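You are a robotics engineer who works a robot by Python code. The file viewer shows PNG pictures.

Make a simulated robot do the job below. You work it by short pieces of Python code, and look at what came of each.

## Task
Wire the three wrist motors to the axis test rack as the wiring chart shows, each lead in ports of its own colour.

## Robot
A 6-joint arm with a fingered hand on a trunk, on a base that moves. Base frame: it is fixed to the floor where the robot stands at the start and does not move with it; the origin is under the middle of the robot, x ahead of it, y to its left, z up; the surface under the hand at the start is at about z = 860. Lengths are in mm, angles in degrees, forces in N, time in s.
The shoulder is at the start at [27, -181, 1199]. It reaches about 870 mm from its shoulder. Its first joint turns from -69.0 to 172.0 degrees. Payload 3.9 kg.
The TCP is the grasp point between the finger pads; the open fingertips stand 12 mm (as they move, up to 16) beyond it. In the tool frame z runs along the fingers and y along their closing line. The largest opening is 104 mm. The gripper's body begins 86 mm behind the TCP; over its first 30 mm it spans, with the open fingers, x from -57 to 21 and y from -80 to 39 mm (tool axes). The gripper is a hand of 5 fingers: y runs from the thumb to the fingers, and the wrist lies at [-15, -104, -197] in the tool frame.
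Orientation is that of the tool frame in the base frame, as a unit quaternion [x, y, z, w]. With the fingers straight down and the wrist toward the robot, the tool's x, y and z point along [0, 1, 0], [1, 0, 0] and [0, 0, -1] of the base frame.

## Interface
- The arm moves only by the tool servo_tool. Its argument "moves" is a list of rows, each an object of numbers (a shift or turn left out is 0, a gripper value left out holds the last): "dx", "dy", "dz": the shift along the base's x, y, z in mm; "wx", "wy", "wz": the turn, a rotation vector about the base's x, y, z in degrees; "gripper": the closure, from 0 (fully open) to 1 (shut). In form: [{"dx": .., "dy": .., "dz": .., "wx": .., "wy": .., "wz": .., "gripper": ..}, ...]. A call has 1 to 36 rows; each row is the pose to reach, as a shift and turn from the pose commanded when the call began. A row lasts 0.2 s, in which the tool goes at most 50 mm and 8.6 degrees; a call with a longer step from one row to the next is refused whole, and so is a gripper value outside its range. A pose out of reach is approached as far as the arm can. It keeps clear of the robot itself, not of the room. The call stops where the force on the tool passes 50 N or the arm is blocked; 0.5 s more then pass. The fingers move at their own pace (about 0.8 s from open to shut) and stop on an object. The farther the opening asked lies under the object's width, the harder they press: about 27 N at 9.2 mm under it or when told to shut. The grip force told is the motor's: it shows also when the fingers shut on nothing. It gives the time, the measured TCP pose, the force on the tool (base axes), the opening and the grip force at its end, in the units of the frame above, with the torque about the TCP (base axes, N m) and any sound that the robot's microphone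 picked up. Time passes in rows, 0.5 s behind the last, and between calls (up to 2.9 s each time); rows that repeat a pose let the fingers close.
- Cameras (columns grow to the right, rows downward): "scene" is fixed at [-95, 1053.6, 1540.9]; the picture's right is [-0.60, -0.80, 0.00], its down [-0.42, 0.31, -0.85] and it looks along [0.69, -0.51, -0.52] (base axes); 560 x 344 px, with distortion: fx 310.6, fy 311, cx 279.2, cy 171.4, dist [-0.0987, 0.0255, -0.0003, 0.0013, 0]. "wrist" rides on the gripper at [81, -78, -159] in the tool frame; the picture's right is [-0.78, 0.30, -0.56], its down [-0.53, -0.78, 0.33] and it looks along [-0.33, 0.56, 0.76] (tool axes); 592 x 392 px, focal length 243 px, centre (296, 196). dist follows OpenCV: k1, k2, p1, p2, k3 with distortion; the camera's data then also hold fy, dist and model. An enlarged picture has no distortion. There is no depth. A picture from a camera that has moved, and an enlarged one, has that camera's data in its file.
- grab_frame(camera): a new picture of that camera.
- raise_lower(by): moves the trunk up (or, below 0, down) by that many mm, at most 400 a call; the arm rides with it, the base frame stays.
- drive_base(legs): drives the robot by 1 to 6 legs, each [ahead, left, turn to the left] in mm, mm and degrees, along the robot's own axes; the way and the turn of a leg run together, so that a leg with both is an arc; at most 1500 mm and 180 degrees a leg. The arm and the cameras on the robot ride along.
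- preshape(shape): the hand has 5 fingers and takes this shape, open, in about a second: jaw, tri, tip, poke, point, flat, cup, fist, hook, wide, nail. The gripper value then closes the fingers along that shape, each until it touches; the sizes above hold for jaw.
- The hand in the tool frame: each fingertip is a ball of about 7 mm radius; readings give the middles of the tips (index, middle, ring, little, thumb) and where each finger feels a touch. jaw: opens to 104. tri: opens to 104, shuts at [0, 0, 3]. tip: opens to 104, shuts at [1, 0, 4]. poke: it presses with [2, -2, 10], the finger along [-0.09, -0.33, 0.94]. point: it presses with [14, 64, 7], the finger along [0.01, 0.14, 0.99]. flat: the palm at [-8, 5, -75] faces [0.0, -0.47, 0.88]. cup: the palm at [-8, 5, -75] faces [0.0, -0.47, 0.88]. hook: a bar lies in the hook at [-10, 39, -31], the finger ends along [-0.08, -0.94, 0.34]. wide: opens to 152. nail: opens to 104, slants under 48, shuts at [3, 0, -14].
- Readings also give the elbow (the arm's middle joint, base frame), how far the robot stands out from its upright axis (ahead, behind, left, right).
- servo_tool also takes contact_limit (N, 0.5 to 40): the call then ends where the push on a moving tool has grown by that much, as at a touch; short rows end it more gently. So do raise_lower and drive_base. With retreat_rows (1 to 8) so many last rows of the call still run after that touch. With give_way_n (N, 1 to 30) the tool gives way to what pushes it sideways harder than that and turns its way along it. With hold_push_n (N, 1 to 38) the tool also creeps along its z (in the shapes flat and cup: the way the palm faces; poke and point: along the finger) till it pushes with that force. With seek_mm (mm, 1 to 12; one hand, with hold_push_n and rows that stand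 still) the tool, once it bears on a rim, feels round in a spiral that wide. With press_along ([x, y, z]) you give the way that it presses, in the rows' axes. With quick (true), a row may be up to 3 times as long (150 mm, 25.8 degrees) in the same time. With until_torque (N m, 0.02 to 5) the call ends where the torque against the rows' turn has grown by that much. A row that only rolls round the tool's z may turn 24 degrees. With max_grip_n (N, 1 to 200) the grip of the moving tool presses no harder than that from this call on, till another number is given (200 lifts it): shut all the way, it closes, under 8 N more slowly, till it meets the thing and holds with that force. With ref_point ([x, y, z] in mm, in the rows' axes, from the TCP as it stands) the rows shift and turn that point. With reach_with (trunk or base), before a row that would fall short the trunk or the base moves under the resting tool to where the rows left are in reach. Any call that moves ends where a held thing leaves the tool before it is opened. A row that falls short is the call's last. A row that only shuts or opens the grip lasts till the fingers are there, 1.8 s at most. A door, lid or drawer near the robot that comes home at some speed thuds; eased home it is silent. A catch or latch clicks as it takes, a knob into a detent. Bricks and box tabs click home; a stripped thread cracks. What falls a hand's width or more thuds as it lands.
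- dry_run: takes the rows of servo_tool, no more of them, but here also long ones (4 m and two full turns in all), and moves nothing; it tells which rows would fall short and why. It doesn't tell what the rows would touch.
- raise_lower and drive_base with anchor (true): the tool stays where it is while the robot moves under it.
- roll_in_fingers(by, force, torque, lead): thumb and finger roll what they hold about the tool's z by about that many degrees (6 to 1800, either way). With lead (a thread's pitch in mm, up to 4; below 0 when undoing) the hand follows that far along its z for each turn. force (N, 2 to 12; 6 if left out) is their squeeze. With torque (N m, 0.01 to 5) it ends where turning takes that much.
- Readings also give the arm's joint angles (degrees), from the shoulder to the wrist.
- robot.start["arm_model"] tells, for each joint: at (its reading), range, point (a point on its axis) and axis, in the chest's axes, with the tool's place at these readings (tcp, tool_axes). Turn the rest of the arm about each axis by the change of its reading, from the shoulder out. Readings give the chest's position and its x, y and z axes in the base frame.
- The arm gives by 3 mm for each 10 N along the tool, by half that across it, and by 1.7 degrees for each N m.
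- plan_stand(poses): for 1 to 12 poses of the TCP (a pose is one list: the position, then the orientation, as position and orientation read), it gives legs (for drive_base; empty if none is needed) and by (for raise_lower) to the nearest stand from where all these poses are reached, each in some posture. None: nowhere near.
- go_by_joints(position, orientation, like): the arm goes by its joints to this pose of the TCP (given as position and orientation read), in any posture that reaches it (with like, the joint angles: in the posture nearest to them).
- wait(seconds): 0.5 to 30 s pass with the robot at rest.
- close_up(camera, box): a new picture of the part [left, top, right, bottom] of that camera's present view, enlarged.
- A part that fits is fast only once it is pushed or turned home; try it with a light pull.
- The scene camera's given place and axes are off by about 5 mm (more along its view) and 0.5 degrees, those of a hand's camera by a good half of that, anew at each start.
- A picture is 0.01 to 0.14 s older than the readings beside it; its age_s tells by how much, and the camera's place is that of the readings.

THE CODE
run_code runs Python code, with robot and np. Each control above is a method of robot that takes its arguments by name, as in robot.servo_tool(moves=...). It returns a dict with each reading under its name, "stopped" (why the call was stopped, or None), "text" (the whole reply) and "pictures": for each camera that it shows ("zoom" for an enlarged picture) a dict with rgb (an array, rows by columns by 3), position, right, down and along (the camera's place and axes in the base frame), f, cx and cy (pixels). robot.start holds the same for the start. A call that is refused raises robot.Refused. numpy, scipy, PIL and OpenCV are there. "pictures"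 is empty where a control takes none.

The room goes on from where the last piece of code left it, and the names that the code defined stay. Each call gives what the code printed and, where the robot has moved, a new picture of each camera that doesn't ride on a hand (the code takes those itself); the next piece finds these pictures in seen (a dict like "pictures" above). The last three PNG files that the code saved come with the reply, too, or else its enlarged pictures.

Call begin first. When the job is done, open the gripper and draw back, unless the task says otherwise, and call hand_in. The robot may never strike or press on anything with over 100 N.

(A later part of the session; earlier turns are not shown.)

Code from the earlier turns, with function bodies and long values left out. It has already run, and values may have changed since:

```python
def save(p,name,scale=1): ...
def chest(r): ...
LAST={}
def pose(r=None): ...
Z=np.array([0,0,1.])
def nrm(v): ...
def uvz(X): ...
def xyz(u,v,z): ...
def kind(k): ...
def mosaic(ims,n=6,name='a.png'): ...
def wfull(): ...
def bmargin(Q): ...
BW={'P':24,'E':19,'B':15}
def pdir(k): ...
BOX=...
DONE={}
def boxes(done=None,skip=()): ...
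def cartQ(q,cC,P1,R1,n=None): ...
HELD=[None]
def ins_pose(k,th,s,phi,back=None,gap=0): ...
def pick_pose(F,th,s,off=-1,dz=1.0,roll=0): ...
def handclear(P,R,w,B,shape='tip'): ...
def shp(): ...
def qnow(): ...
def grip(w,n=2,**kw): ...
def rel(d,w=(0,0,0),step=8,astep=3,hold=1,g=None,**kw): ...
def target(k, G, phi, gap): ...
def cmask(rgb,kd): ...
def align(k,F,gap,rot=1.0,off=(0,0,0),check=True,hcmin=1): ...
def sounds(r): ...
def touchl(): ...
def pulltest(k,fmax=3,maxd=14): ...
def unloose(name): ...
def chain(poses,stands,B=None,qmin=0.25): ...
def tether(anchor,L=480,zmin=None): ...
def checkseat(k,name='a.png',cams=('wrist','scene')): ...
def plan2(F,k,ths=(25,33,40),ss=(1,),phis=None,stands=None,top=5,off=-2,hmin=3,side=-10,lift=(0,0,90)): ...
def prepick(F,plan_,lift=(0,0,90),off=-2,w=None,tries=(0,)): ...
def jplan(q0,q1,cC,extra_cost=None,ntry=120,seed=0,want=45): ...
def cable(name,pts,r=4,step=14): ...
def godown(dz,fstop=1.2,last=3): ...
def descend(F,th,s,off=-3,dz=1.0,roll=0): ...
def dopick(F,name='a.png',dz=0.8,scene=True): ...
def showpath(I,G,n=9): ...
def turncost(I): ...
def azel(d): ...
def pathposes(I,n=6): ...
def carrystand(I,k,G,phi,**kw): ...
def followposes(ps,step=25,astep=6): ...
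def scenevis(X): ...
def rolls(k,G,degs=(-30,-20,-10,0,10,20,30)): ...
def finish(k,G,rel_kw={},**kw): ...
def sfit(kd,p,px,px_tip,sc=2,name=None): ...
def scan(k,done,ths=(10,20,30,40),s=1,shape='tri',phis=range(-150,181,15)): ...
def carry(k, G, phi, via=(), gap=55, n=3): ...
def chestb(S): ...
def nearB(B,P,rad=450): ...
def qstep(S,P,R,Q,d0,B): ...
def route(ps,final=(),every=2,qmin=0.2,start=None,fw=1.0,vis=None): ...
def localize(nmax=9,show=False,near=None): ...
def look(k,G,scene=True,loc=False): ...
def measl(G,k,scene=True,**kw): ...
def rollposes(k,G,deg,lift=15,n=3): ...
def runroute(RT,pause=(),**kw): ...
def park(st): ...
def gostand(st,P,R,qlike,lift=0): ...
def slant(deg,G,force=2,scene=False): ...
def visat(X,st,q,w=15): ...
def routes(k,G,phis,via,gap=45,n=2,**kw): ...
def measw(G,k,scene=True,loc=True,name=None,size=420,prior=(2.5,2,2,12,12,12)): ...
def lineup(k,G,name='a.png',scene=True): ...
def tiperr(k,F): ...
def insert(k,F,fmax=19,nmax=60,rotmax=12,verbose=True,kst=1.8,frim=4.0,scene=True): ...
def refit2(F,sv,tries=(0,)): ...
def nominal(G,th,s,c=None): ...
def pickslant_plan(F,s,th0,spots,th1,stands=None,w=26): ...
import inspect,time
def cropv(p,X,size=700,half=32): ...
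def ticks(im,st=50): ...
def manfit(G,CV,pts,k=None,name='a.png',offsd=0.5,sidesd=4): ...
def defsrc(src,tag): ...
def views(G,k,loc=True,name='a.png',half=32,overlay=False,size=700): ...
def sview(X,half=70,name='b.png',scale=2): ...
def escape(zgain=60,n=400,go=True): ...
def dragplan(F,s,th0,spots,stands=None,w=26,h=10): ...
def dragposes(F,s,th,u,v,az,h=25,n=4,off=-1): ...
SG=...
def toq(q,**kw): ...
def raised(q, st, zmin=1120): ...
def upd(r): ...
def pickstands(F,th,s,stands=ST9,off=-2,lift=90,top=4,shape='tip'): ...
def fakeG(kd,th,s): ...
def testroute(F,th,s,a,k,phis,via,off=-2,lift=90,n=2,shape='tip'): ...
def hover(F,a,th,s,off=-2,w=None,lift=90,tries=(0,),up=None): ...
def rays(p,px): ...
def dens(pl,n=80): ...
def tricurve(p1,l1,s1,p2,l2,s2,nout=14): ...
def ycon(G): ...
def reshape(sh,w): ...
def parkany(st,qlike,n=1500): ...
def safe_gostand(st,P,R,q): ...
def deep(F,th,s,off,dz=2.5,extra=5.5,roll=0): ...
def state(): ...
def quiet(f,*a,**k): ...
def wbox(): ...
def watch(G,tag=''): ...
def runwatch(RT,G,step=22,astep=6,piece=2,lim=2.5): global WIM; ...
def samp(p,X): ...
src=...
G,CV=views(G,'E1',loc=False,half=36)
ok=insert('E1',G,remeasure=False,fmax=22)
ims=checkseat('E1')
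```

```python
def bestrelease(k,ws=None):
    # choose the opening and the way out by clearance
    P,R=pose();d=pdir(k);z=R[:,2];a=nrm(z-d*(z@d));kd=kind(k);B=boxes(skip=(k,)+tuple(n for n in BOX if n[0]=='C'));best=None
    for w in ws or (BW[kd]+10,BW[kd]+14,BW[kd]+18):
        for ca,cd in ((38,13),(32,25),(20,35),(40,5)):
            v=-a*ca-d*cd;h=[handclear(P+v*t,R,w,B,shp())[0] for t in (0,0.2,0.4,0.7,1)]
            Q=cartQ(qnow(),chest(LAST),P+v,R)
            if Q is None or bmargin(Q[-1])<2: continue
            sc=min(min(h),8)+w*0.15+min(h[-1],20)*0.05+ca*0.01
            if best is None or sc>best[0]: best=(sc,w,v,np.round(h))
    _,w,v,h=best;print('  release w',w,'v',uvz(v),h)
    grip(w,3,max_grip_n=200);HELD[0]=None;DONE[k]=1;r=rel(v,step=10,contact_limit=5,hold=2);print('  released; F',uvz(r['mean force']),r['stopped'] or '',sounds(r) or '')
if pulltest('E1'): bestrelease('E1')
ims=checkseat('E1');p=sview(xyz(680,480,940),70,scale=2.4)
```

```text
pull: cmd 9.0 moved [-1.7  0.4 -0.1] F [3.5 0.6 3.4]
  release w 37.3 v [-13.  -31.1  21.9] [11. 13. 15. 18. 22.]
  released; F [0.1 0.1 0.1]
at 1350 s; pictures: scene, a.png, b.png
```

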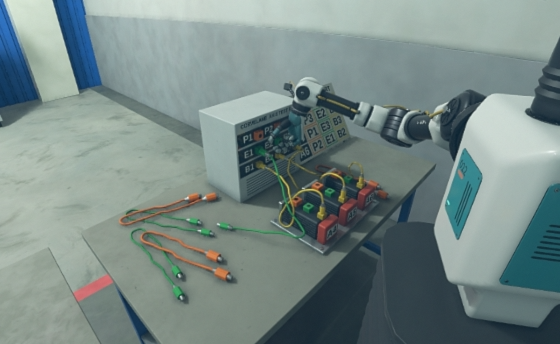

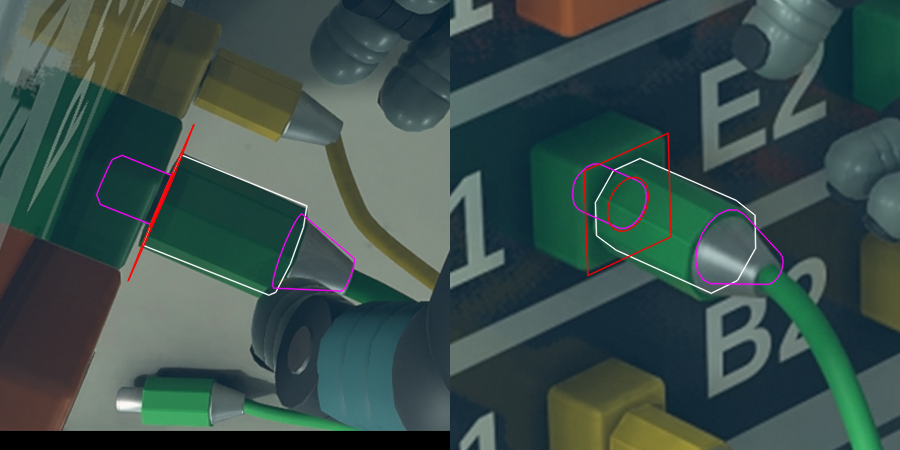

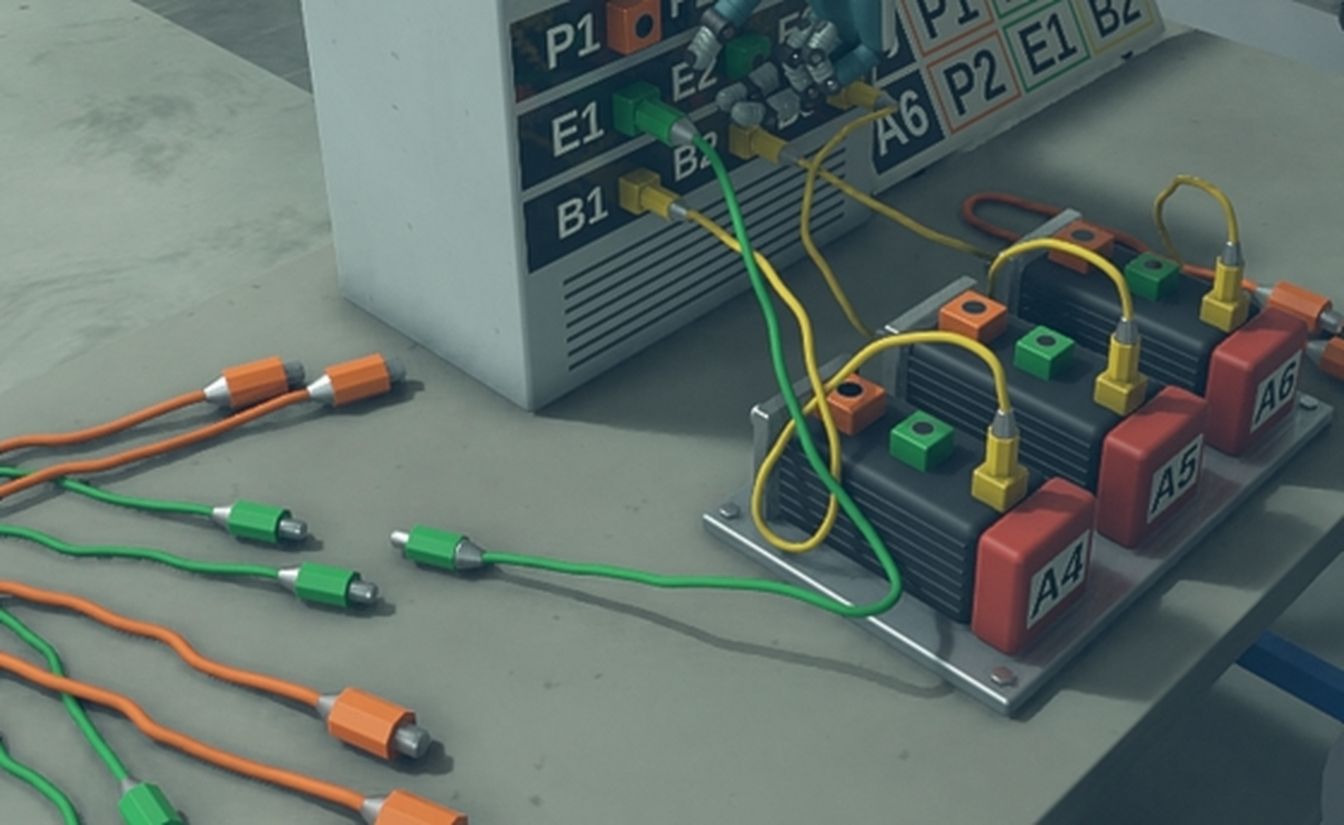

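```python
unloose('g3b');Fb=sfit('E',p,(433,548),(398,538),sc=2.4,name='a.png')
cable('E1',[(765,377,1044),(740,390,1030),(690,440,985),(620,480,940),(560,505,915),(555,525,905)])
A,_,_=pickstands(Fb,16,1,shape='tri',top=3)
for a in A[:2]: testroute(Fb,16,1,a,'A6E',(0,),[(680,520,1060),(600,330,1100),(556,200,1060)],shape='tri')
```

```text
plug [755.5 600.2 869.9] (25.9, 1.6) off [0. 0. 0.] cost 5
th 16 s 1 (66.2, 'Lo2a0', 19) 45
    (20, 725, 42, 1340) 1.02 [20.0, 27.0, 61.0, -14.0, -75.0, 106.0]
    (-40, 725, 42, 1270) 1.03 [34.0, 30.0, 53.0, -13.0, -76.0, 98.0]
    (20, 800, 42, 1340) 1.17 [12.0, 36.0, 65.0, -4.0, -72.0, 106.0]
phi 0 (-11.9, 'CA6B_2', 35)
phi 0 (-11.9, 'CA6B_2', 35)
at 1350 s; pictures: a.png
```

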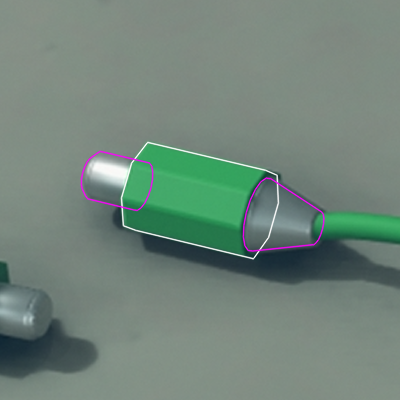

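```python
SOFT={}
def softoff(*pre):
    for k in [k for k in BOX if any(k.startswith('C'+p_+'_') for p_ in pre)]: SOFT[k]=BOX.pop(k)
def softon(): BOX.update(SOFT);SOFT.clear()
print(sorted(set(k.split('_')[0] for k in BOX if k[0]=='C')))
softoff('A6B')
for a in A[:2]: testroute(Fb,16,1,a,'A6E',(0,),[(680,520,1060),(600,330,1100),(556,200,1060)],shape='tri')
for th in (16,20): 
    P,R=ins_pose('A6E',th,1,0,back=16.5);Bq=chain([(P+Z*60,R),(P-Z*3,R)],[tuple(s) for s in SG if s[1]<600]);print(th,len(Bq),[(b['st'],round(b['qual'],2),b['qs'][-1].round().tolist()) for b in Bq[:4]])
```

```text
['CA4B', 'CA5B', 'CA6B', 'CB2', 'CB3', 'CE1']
phi 0 (8.2, 'plugA6B', 28) turn 162 route 1.10 path 0.58 final 1.12 [(0, [-40.0, 725.0, 42.0, 1340.0]), (2, [-110.0, 800.0, 15.0, 1270.0]), (4, [-40.0, 725.0, 0.0, 1200.0]), (8, [-40.0, 650.0, 0.0, 1200.0])] [  21.   59.   80.  120.  -52. -144.]
     seen True
phi 0 (8.2, 'plugA6B', 28) turn 162 route 1.21 path 0.65 final 1.12 [(0, [-40.0, 575.0, 42.0, 1200.0]), (2, [-40.0, 800.0, 0.0, 1200.0]), (6, [-40.0, 650.0, 0.0, 1200.0])] [  21.   59.   80.  120.  -52. -144.]
     seen True
16 162 [((np.float64(20.0), np.float64(575.0), np.float64(-15.0), np.float64(1270.0)), np.float64(1.26), [22.0, 28.0, 89.0, 90.0, -62.0, -139.0]), ((np.float64(80.0), np.float64(575.0), np.float64(-15.0), np.float64(1270.0)), np.float64(1.26), [11.0, 38.0, 101.0, 99.0, -55.0, -137.0]), ((np.float64(-40.0), np.float64(575.0), np.float64(0.0), np.float64(1200.0)), np.float64(1.26), [15.0, 56.0, 97.0, 109.0, -42.0, -131.0]), ((np.float64(20.0), np.float64(425.0), np.float64(0.0), np.float64(1200.0)), np.float64(1.26), [4.0, 43.0, 104.0, -86.0, 37.0, 49.0])]
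20 187 [((np.float64(-40.0), np.float64(500.0), np.float64(0.0), np.float64(1340.0)), np.float64(1.38), [13.0, 32.0, 87.0, 89.0, -48.0, -137.0]), ((np.float64(-40.0), np.float64(575.0), np.float64(0.0), np.float64(1270.0)), np.float64(1.38), [16.0, 46.0, 87.0, 102.0, -49.0, -135.0]), ((np.float64(80.0), np.float64(575.0), np.float64(-15.0), np.float64(1270.0)), np.float64(1.38), [12.0, 37.0, 102.0, 95.0, -58.0, -131.0]), ((np.float64(-40.0), np.float64(500.0), np.float64(0.0), np.float64(1270.0)), np.float64(1.38), [13.0, 37.0, 99.0, 84.0, -47.0, -122.0])]
at 1350 s; pictures: none, as the robot has not moved
```

```python
a=A[1];P,R=pose();escape()
F=hover(Fb,a,16,1,off=-1.5,w=33,tries=(0,10))
def deep(F,th,s,off,dz=2.5,extra=6.5,roll=0,fstop=3.0):
    P,R=descend(F,th,s,off=off,dz=dz,roll=roll);left=godown(extra,fstop=fstop,last=extra);f=LAST['mean force'][2]
    print('  deeper by %.1f F %.1f z %.1f'%(extra-left,f,pose()[0][2]));F['ct']=F['ct']-R.T@Z*(left-extra)*0.6
def tripick(F,th,off=-1.5,roll=0,fstop=3.0,hold=3,dz=2.5):
    global WIM;WIM=list(F['ims'])
    deep(F,th,1,off,roll=roll,fstop=fstop,dz=dz);upd(robot.servo_tool(moves=[{'gripper':1}]*4,max_grip_n=200));upd(robot.wait(seconds=0.5));print(state(),LAST['mean force'],touchl())
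    rel([0,0,14],hold=2,step=6);G=watch(quiet(ycon,F),'lift');upd(robot.wait(seconds=hold));G=watch(G,'later');print(state(),touchl());mosaic(WIM,name='a.png');return G
P,R=pick_pose(F,16,1,roll=3);print('thumb-finger dz with roll 3:',(R@[0,-30,0])[2])
G=tripick(F,16,roll=3 if (R@[0,-30,0])[2]<0 else -3)
```

```text
escape (array([26. , 80.9]), array([ 13.8,  80.2,  87.6, 108.2, -88.9, 143.5]), array([-66.7,  22.4,  83.4]), array([13. , 20.7, -4.8]))
stand [ -40.1  732.2   41.7 1339.3]
path n 26 bad 0 hand 66 arm 122 self 102 sv 0.07 uvz [ 618.  571. 1029.] [ 755.  650. 1155.] q [ 37.  34.  63. -10. -88.  92.]
refit [758.5 598.6 870.3] (24.5, 0.8) d [ 2.  -2.8  0.4 -0.  -0.8 -1.4] cost 7
thumb-finger dz with roll 3: 1.570078687288315
  down: z 875.4 (aim 875.5) left 0.0 F [-0.1 -0.1 -0.1] 
  deeper by 5.0 F 4.7 z 874.8
gf 26.8 w 13.9 I [ 9.5 13.2  3.2] M [-6.8 14.   2.5] T [  0.4 -14.9   3.2] [0.33, -1.27, 2.73] ['touch: [[9.5, 9.3, 3.0], [-8.7, 9.9, 4.7], -, -, [0.7, -10.1, 2.9]]']
  lift ct [ 0.3 -0.7  3.6] th 17 side -0 beyond [ 2.1 -1.9  0.5] gf 19 F [-0.5  0.8 -0.6] cost 5
  later ct [ 0.1 -0.7  3.9] th 17 side -1 beyond [ 2.3 -1.5  1. ] gf 19 F [ 0.9  0.4 -0.7] cost 6
gf 18.9 w 14.5 I [ 8.5 14.   4. ] M [-7.6 13.9  3.1] T [ -0.1 -15.4   2.8] ['touch: [[9.4, 8.7, 3.0], [-8.5, 9.4, 2.2], -, -, [0.2, -10.2, 3.4]]']
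at 1380 s; pictures: scene, a.png
```

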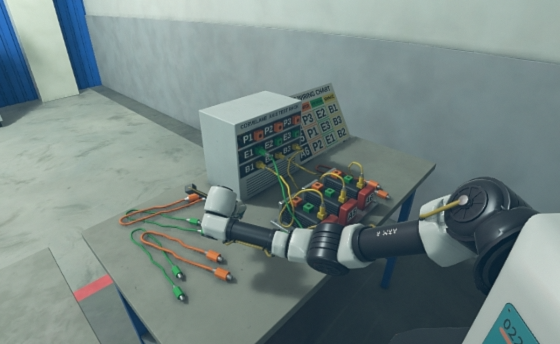

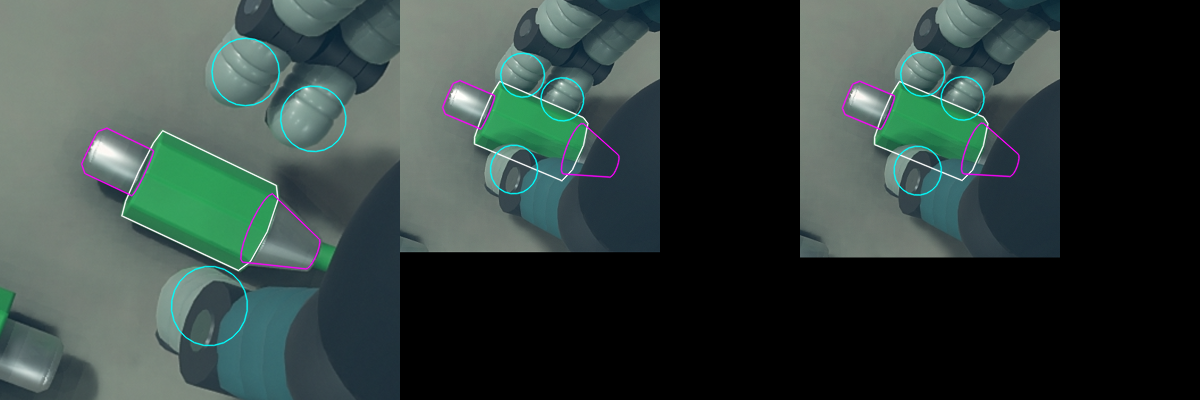

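```python
rel([0,0,70],step=14,hold=2)
softoff('E1')
RTs=routes('A6E',G,(0,),via=[(690,530,1070),(610,340,1100),(556,200,1075)],gap=60)
def cabledir(ps,X):
    for P,R in ps: print('  ',uvz(P).round(),'anchor in tool',(R.T@nrm(X-P)).round(2),'pin',uvz(R@G['Rt'][:,0]).round(2),'z',uvz(R[:,2]).round(2))
cabledir(RTs[0]['ps'],xyz(700,420,1000))
```

```text
carry phi 0 turn 160 hand (33.3, 'CA5B_4', 52)
route 1.25 path 0.70 final 1.19 [(0, [-40.0, 725.0, 30.0, 1270.0]), (2, [-110.0, 800.0, 15.0, 1270.0]), (4, [-40.0, 725.0, 0.0, 1200.0]), (8, [-40.0, 650.0, 0.0, 1200.0])] [  21.   59.   80.  120.  -53. -142.]
   home (7.9, 'plugA6B', 28) seen True
   [ 724.  563. 1012.] anchor in tool [-0.8  0.6  0.1] pin [ 0.8  0.6 -0.1] z [ 0.3 -0.1 -0.9]
   [ 690.  530. 1070.] anchor in tool [-0.7  0.1  0.7] pin [ 0.6  0.8 -0.3] z [ 0.4 -0.2 -0.9]
   [ 650.  435. 1085.] anchor in tool [ 0.2 -0.1  1. ] pin [ 0.3  0.8 -0.5] z [ 0.6 -0.4 -0.7]
   [ 610.  340. 1100.] anchor in tool [0.7 0.3 0.6] pin [ 0.1  0.6 -0.8] z [ 0.8 -0.3 -0.5]
   [ 583.  270. 1088.] anchor in tool [0.6 0.7 0.5] pin [ 0.   0.4 -0.9] z [ 0.9 -0.2 -0.4]
   [ 556.  200. 1075.] anchor in tool [0.2 0.8 0.5] pin [-0.   0.1 -1. ] z [ 0.9 -0.1 -0.3]
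   [ 554.  194. 1060.] anchor in tool [0.1 0.8 0.5] pin [-0.   0.1 -1. ] z [ 0.9 -0.  -0.3]
   [ 552.  188. 1045.] anchor in tool [0.  0.8 0.6] pin [ 0.  0. -1.] z [ 1.   0.  -0.3]
at 1382 s; pictures: scene
```

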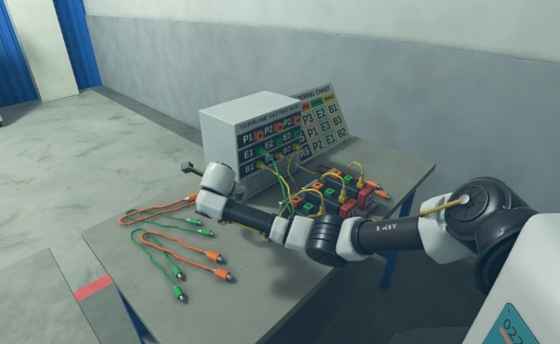

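```python
G=runwatch(RTs[0],G,lim=3.5)
upd(robot.wait(seconds=1));G=measw(G,'A6E',True,loc=False,prior=(3,3,3,12,12,8),name='a.png',size=600)
p=sview(xyz(620,300,980),60,scale=2.2)
```

```text
start ct [ 0.1 -0.7  3.8] th 17 side -1 beyond [ 2.2 -1.6  0.9] gf 19 F [ 0.   0.2 -0.6] cost 7
follow: hand 85 arm 125 self 33 sv 0.24 mg 22
  0 ct [ 0.1 -1.5  3.3] th 15 side -1 beyond [ 2.8 -2.7  0.4] gf 20 F [-0.9  0.4  0.2] cost 6
follow: hand 67 arm 90 self 53 sv 0.11 mg 36
  2 ct [-0.7 -1.8  4.3] th 17 side 2 beyond [ 2.8 -2.   1.6] gf 19 F [-0.5  0.3 -0.9] cost 20
follow: hand 32 arm 94 self 91 sv 0.17 mg 37
  4 ct [ 1.4 -1.2  5.5] th 16 side 5 beyond [ 2.4 -1.9  2.9] gf 18 F [-0.2  0.7 -0.6] cost 46
follow: hand 45 arm 109 self 207 sv 0.18 mg 30
  6 ct [ 1.4 -1.2  6.6] th 18 side 7 beyond [ 3.6 -1.4  3.9] gf 18 F [-0.2  0.3  0.4] cost 49
  8 ct [ 3.  -1.8  4.4] th 16 side 9 beyond [ 1.4 -2.9  1.4] gf 19 F [-0.3 -0.  -0.2] cost 63
in hand c [ 3.6 -3.3  3.1] theta 17.7 side 6.6 | sd [0.2 0.7 0.7 2.3 1.1 1. ] cost 55
  tip-port uvz [-1.4  1.9 56.8] axis [  1.  13. -99.] tilt 7.4
    off [ 0.4 -0.   0.3]
at 1409 s; pictures: scene, c.png, a.png, b.png
```

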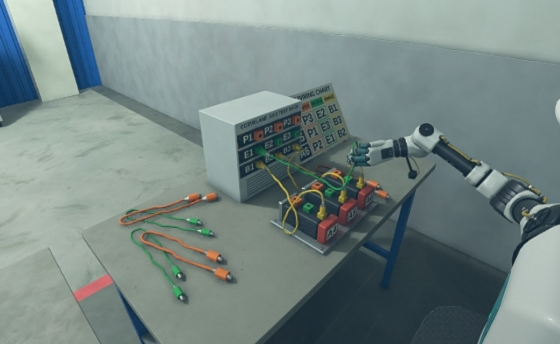

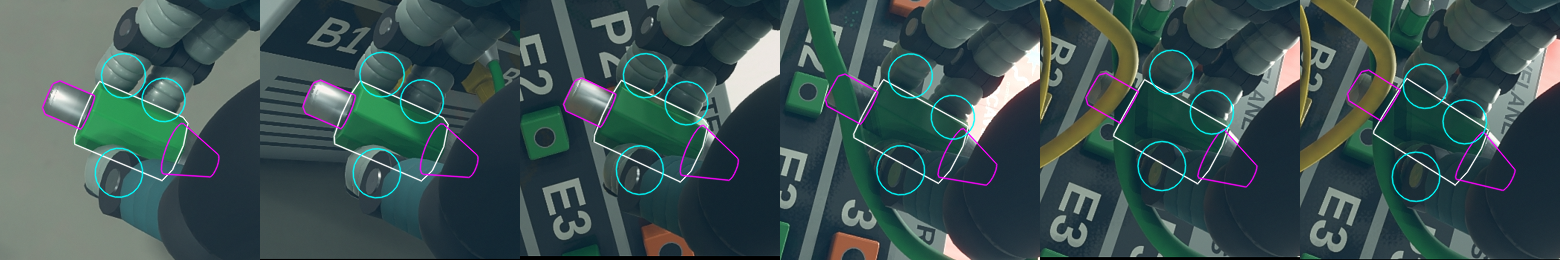

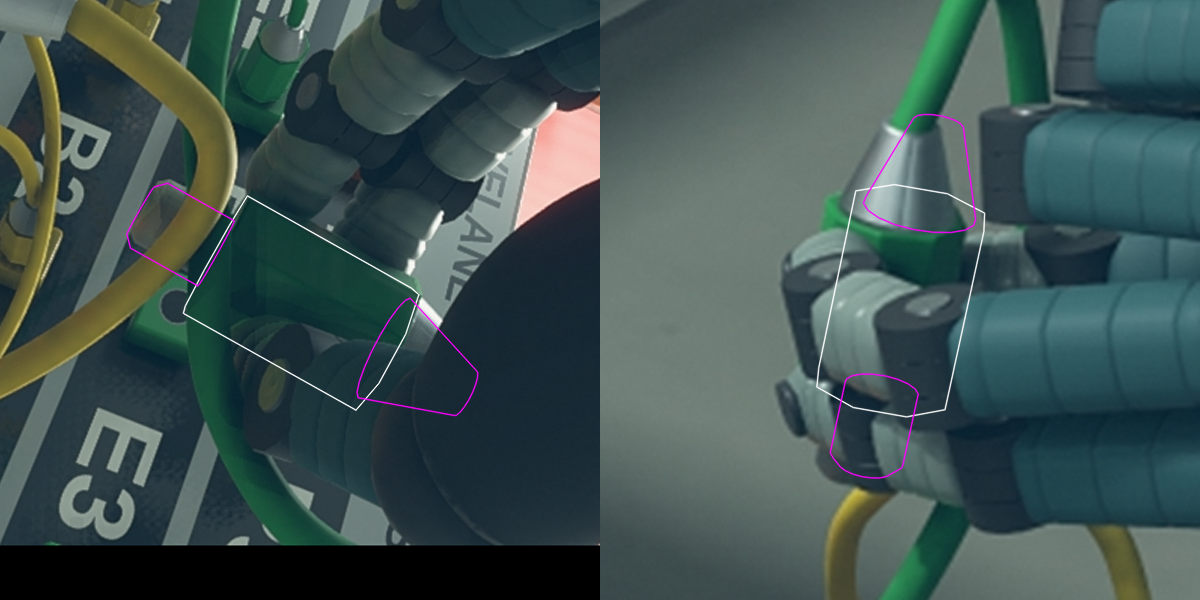

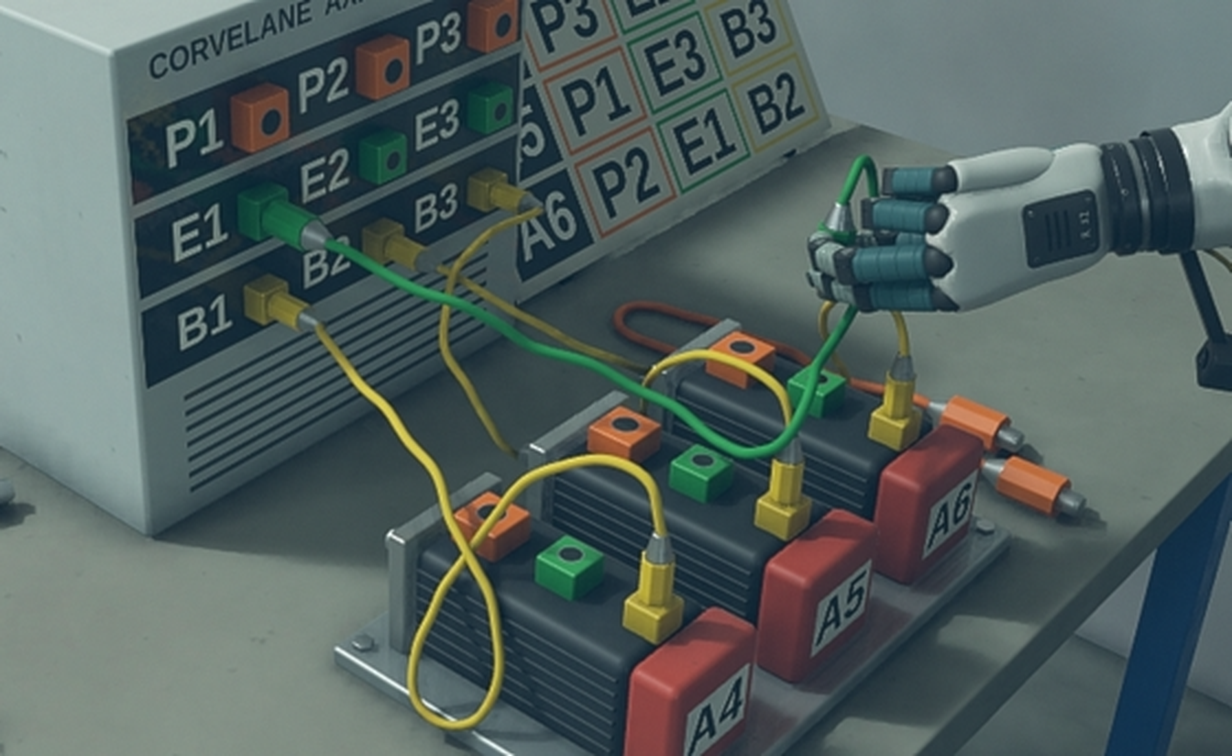

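```python
G=nominal(G,17,1,c=np.array([0.3,-1.0,4.0]))
G,CV=views(G,'A6E',loc=True,half=45)
p=wfull();save(p,'c.png',2.4)
```

```text
loc ['A6E', 'E3', 'E2'] tcp shift [-1.4  0.5 -0.9] sd [0.7 0.4 1. ] rms 0.07
  view 0 {'top': [569.0, 445.0], 'base': [472.0, 403.0], 'tip': [175.0, 274.0]} port [-268.  109.]
  view 1 {'top': [381.0, 128.0], 'base': [367.0, 228.0], 'tip': [327.0, 518.0]} port [270. 889.]
  predicted gap 58.2 err [-1.7  1.6  0. ]
at 1409 s; pictures: a.png, b.png, c.png
```

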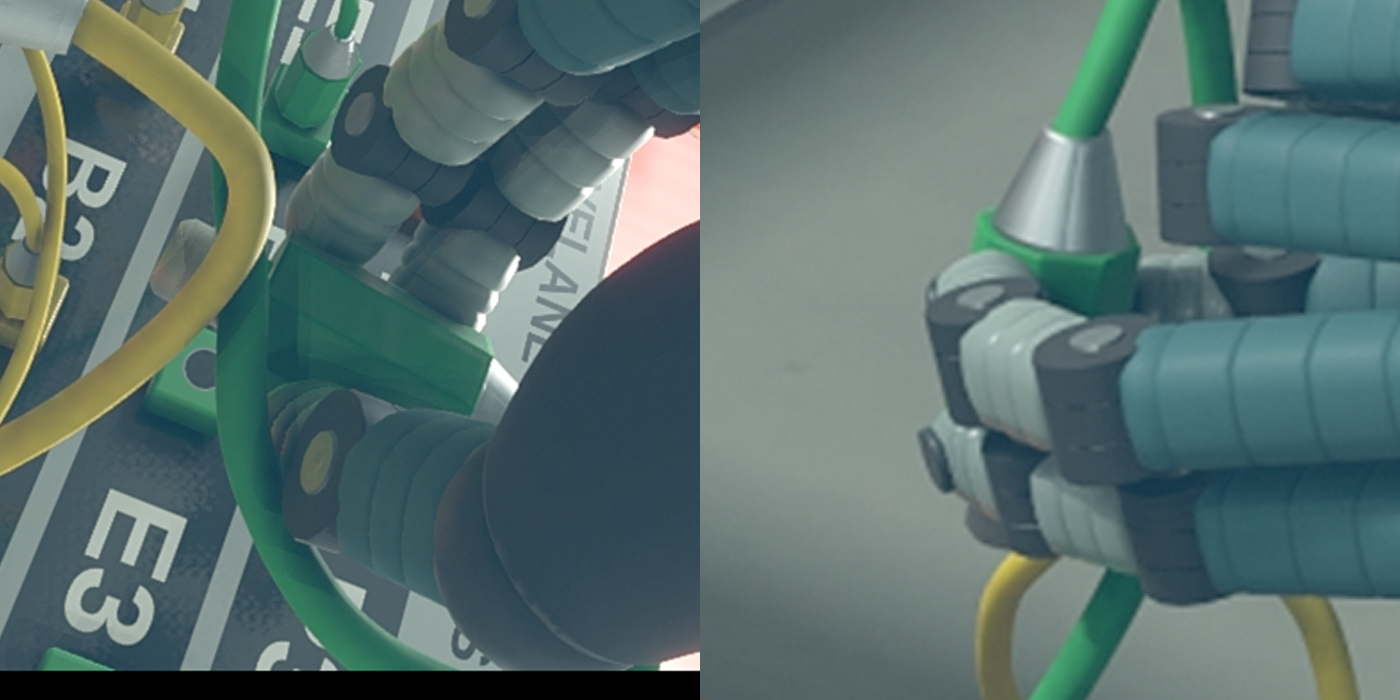

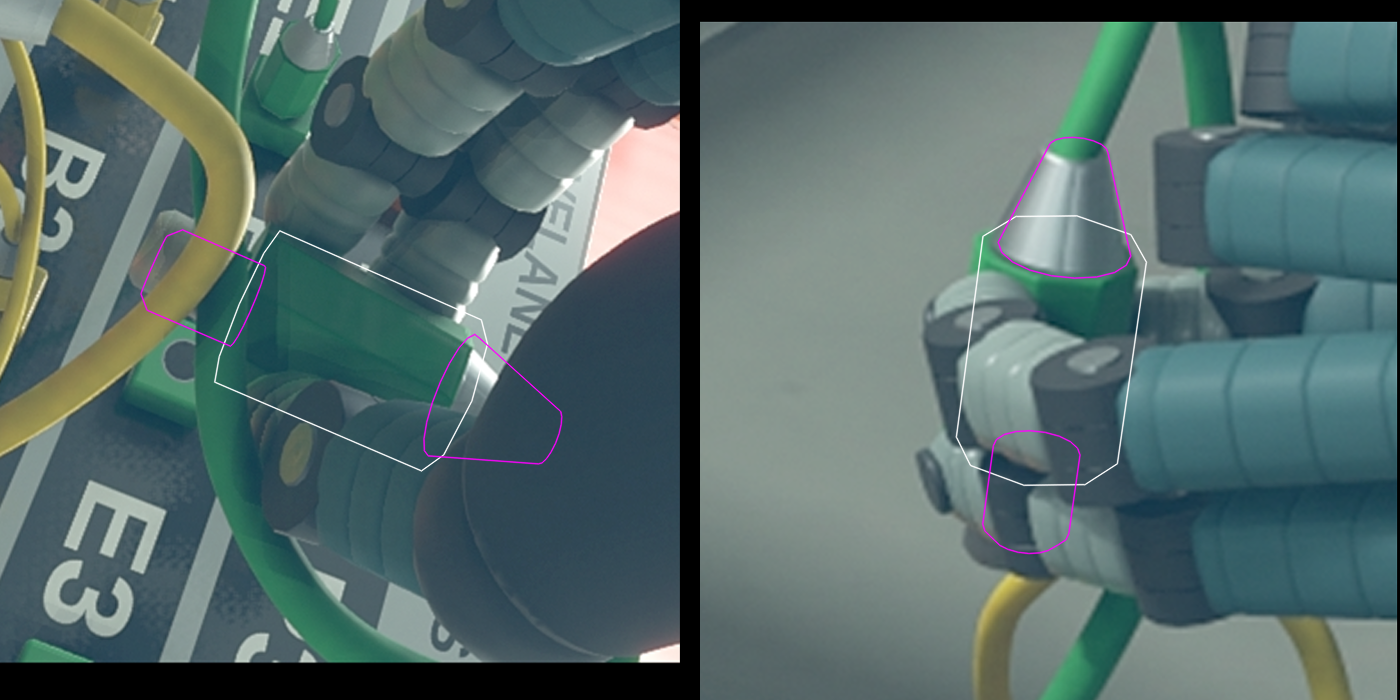

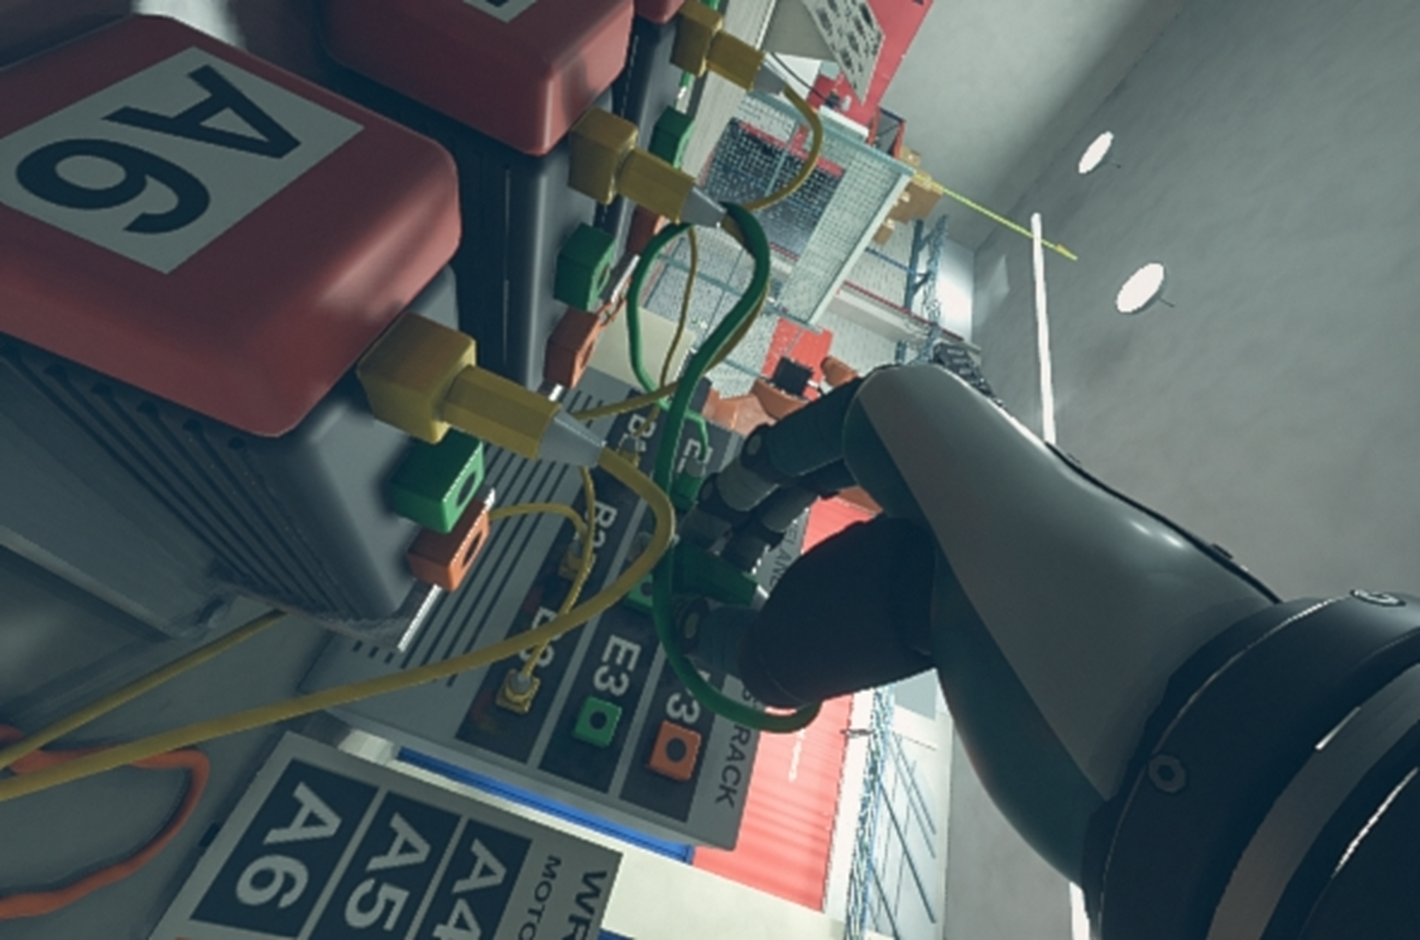

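```python
G=dict(G,ct=np.array([1.5,-1.0,4.8]));P,R=pose()
ps=[(xyz(545,190,1100),R),(xyz(480,200,1115),R),(xyz(420,205,1120),R)]
RT=route(ps,every=1)
runroute(RT,step=20);upd(robot.wait(seconds=1));print(state(),uvz(LAST['mean force']))
p=wfull();save(p,'a.png',2);p=sview(xyz(580,270,1030),70,scale=2.2)
```

```text
route 1.68 path 0.70 final 1.34 [(1, [-40.0, 650.0, -15.0, 1200.0])] [  28.   64.  108.  116.  -55. -115.]
follow: hand 42 arm 113 self 213 sv 0.19 mg 40
stand [ -40.6  655.8  -14.8 1200.8]
stop: None | pos [502.3, 284.2, 1098.5] F [0.4, 1.2, 0.1] T [0.06, 0.01, -0.03] w 3.8 gf 18.6 q [53.1, 32.9, 0.0, 78.8, 88.3, -78.1, -122.7]
follow: hand 80 arm 157 self 145 sv 0.20 mg 37
gf 19.6 w 3.8 I [ 8.5 12.2  4.8] M [-10.    8.7   4.1] T [  7.3 -13.7   4.9] [ 0.   0.6 -0.5]
at 1420 s; pictures: scene, a.png, b.png
```

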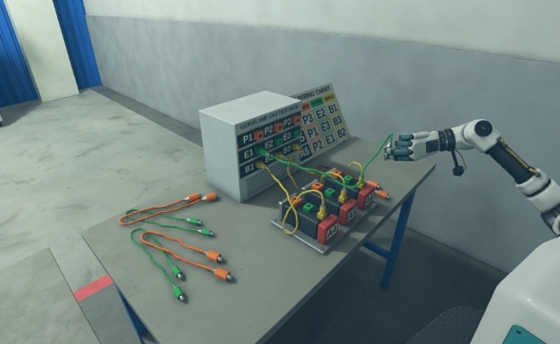

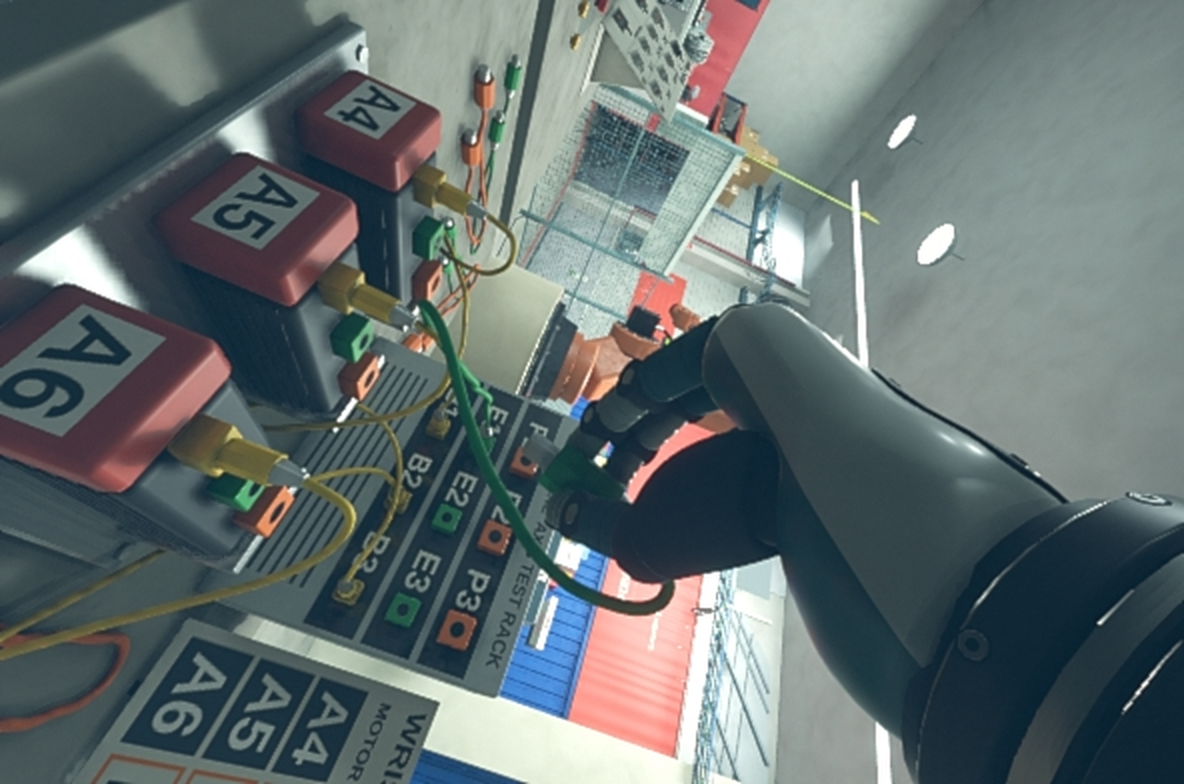

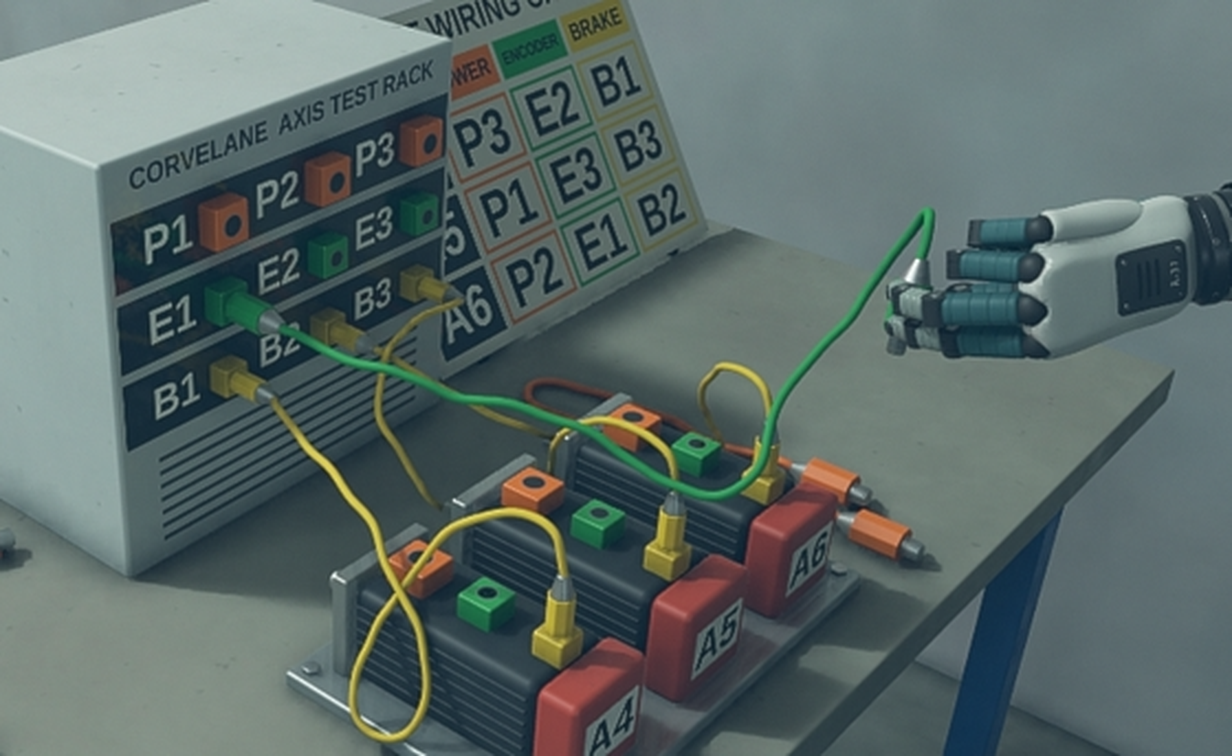

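```python
print(touchl())
G,CV=views(G,None,loc=False,half=40)
```

```text
['touch: [[8.8, 11.8, 4.7], [-8.4, 6.6, 4.3], -, -, [4.7, -9.7, 4.0]]']
  view 0 {'top': [596.0, 457.0], 'base': [488.0, 410.0], 'tip': [153.0, 264.0]} port 
  view 1 {'top': [402.0, 97.0], 'base': [378.0, 211.0], 'tip': [311.0, 541.0]} port
at 1420 s; pictures: a.png, b.png
```

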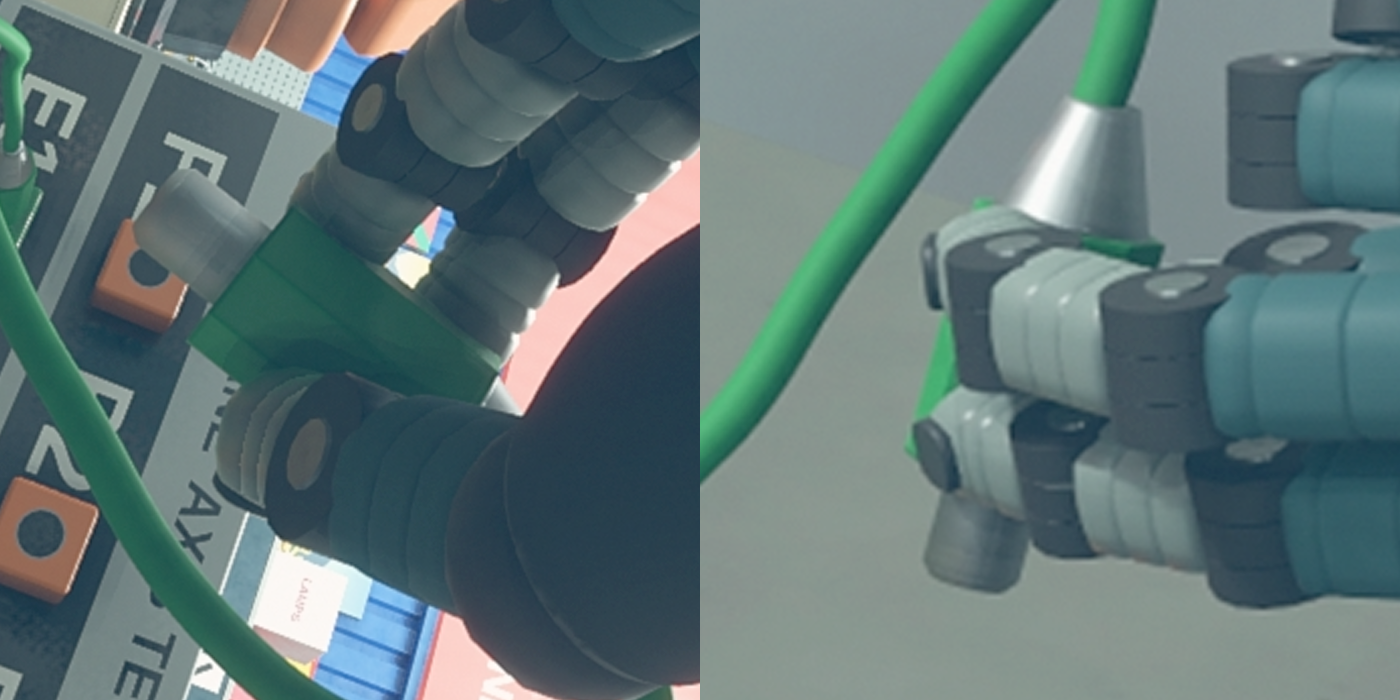

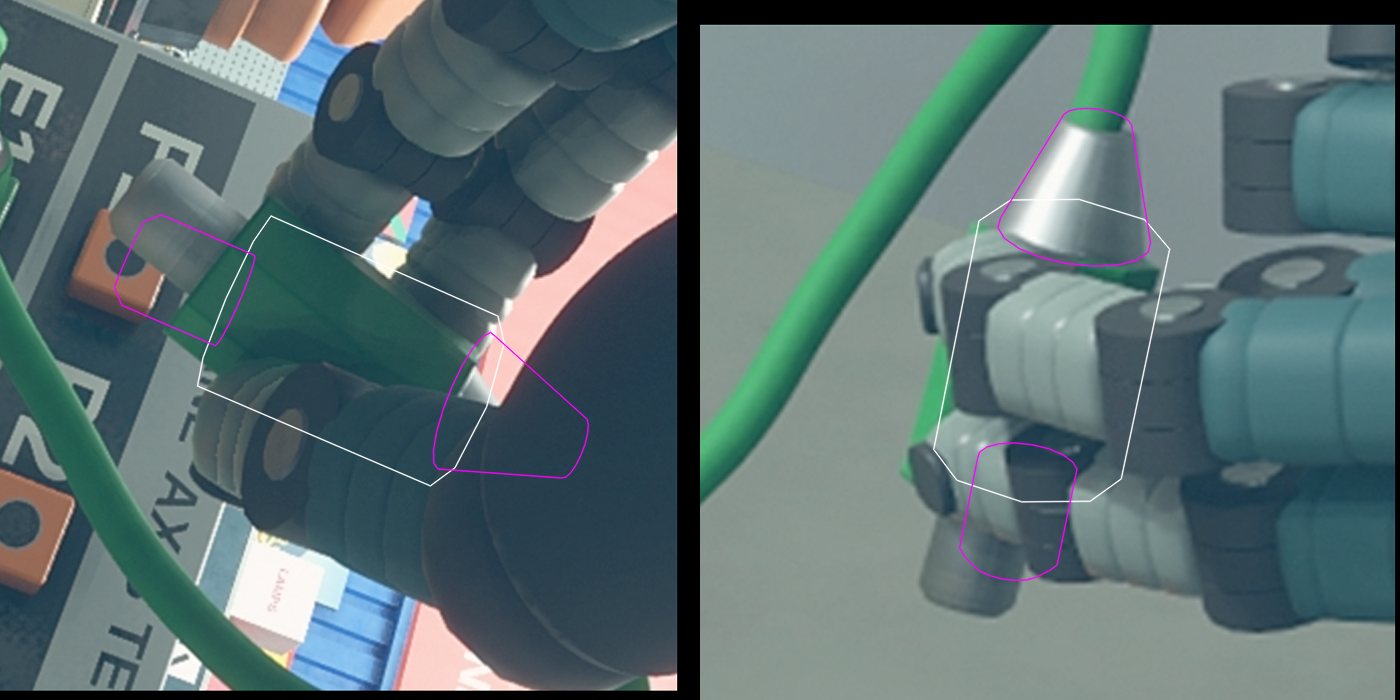

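```python
G=manfit(G,CV,[(0,'tip',160,200,0.4),(0,'face',243,270,0.4),(1,'top',404,108,0.3),(1,'base',380,222,0.5),(1,'tip',272,570,0.4)],None,sidesd=30,offsd=1.0)
T=np.array(LAST['fingertips']);dt=G['Rt'][:,0];n=nrm(np.cross(dt,[0,1,0]));print('along',(T[[0,1,4]]-G['ct'])@dt,'beyond',(G['ct']-T[[0,1,4]])@n)
for phi in (-15,-8,0,8,15): print(phi,handclear(*target('A6E',G,phi,-13),16,boxes(skip=('A6E',)),'tri'))
```

```text
in hand c [ 4.3 -0.1  7. ] theta 16.0 side 14.3 | sd [0.6 1.  0.6 0.8 1.8] cost 5
   res [-0.9  0.4  1.  -0.2  0.9 -1.  -1.7  0.5  0.   1.2] off [ 0.1 -0.4  0.5]
along [  6.4 -11.9  -1.1] beyond [ 3.2 -1.2  2.8]
-15 (-2.7, 'plugA6B', 20)
-8 (2.7, 'plugA6B', 21)
0 (8.6, 'plugA6B', 21)
8 (7.7, 'plugA6B', 28)
15 (2.9, 'plugA6B', 5)
at 1420 s; pictures: a.png
```

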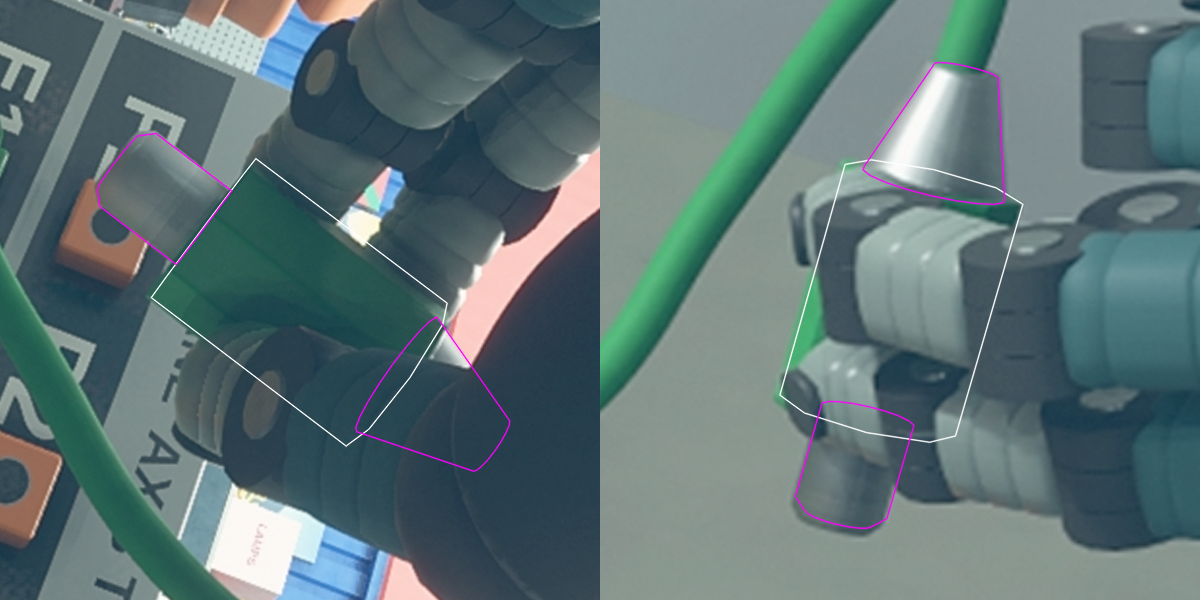

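```python
P1,R1=target('A6E',G,2,50);P,R=pose()
ps=[(xyz(470,185,1075),R1),(P1+xyz(-30,-5,15),R1),(P1,R1)]
RT=route(ps,[target('A6E',G,2,-16)],every=1,vis=1)
runroute(RT,step=20);upd(robot.wait(seconds=0.5));print(state(),uvz(LAST['mean force']))
G,CV=views(G,'A6E',loc=True,half=45)
p=wfull();save(p,'c.png',2.2)
```

```text
route 1.75 path 0.70 final 1.05 [] [  45.   29.   74.   80.  -75. -146.]
follow: hand 29 arm 112 self 117 sv 0.20 mg 34
gf 18.8 w 3.7 I [ 8.5 12.2  4.8] M [-10.    8.7   4.1] T [  7.3 -13.7   4.9] [-0.2  0.5 -0.4]
  loc ['A6E', 'E3', 'A6P', 'A5E'] tcp shift [ 0.2  1.9 -0.5] sd [0.3 0.2 0.3] rms 0.01
  view 0 {'top': [547.0, 499.0], 'base': [459.0, 433.0], 'tip': [198.0, 235.0]} port [-117.   24.]
  view 1 {'top': [379.0, 131.0], 'base': [366.0, 229.0], 'tip': [328.0, 516.0]} port [288. 827.]
  predicted gap 49.2 err [-1.1  2.6  0. ]
at 1424 s; pictures: scene, a.png, b.png, c.png
```

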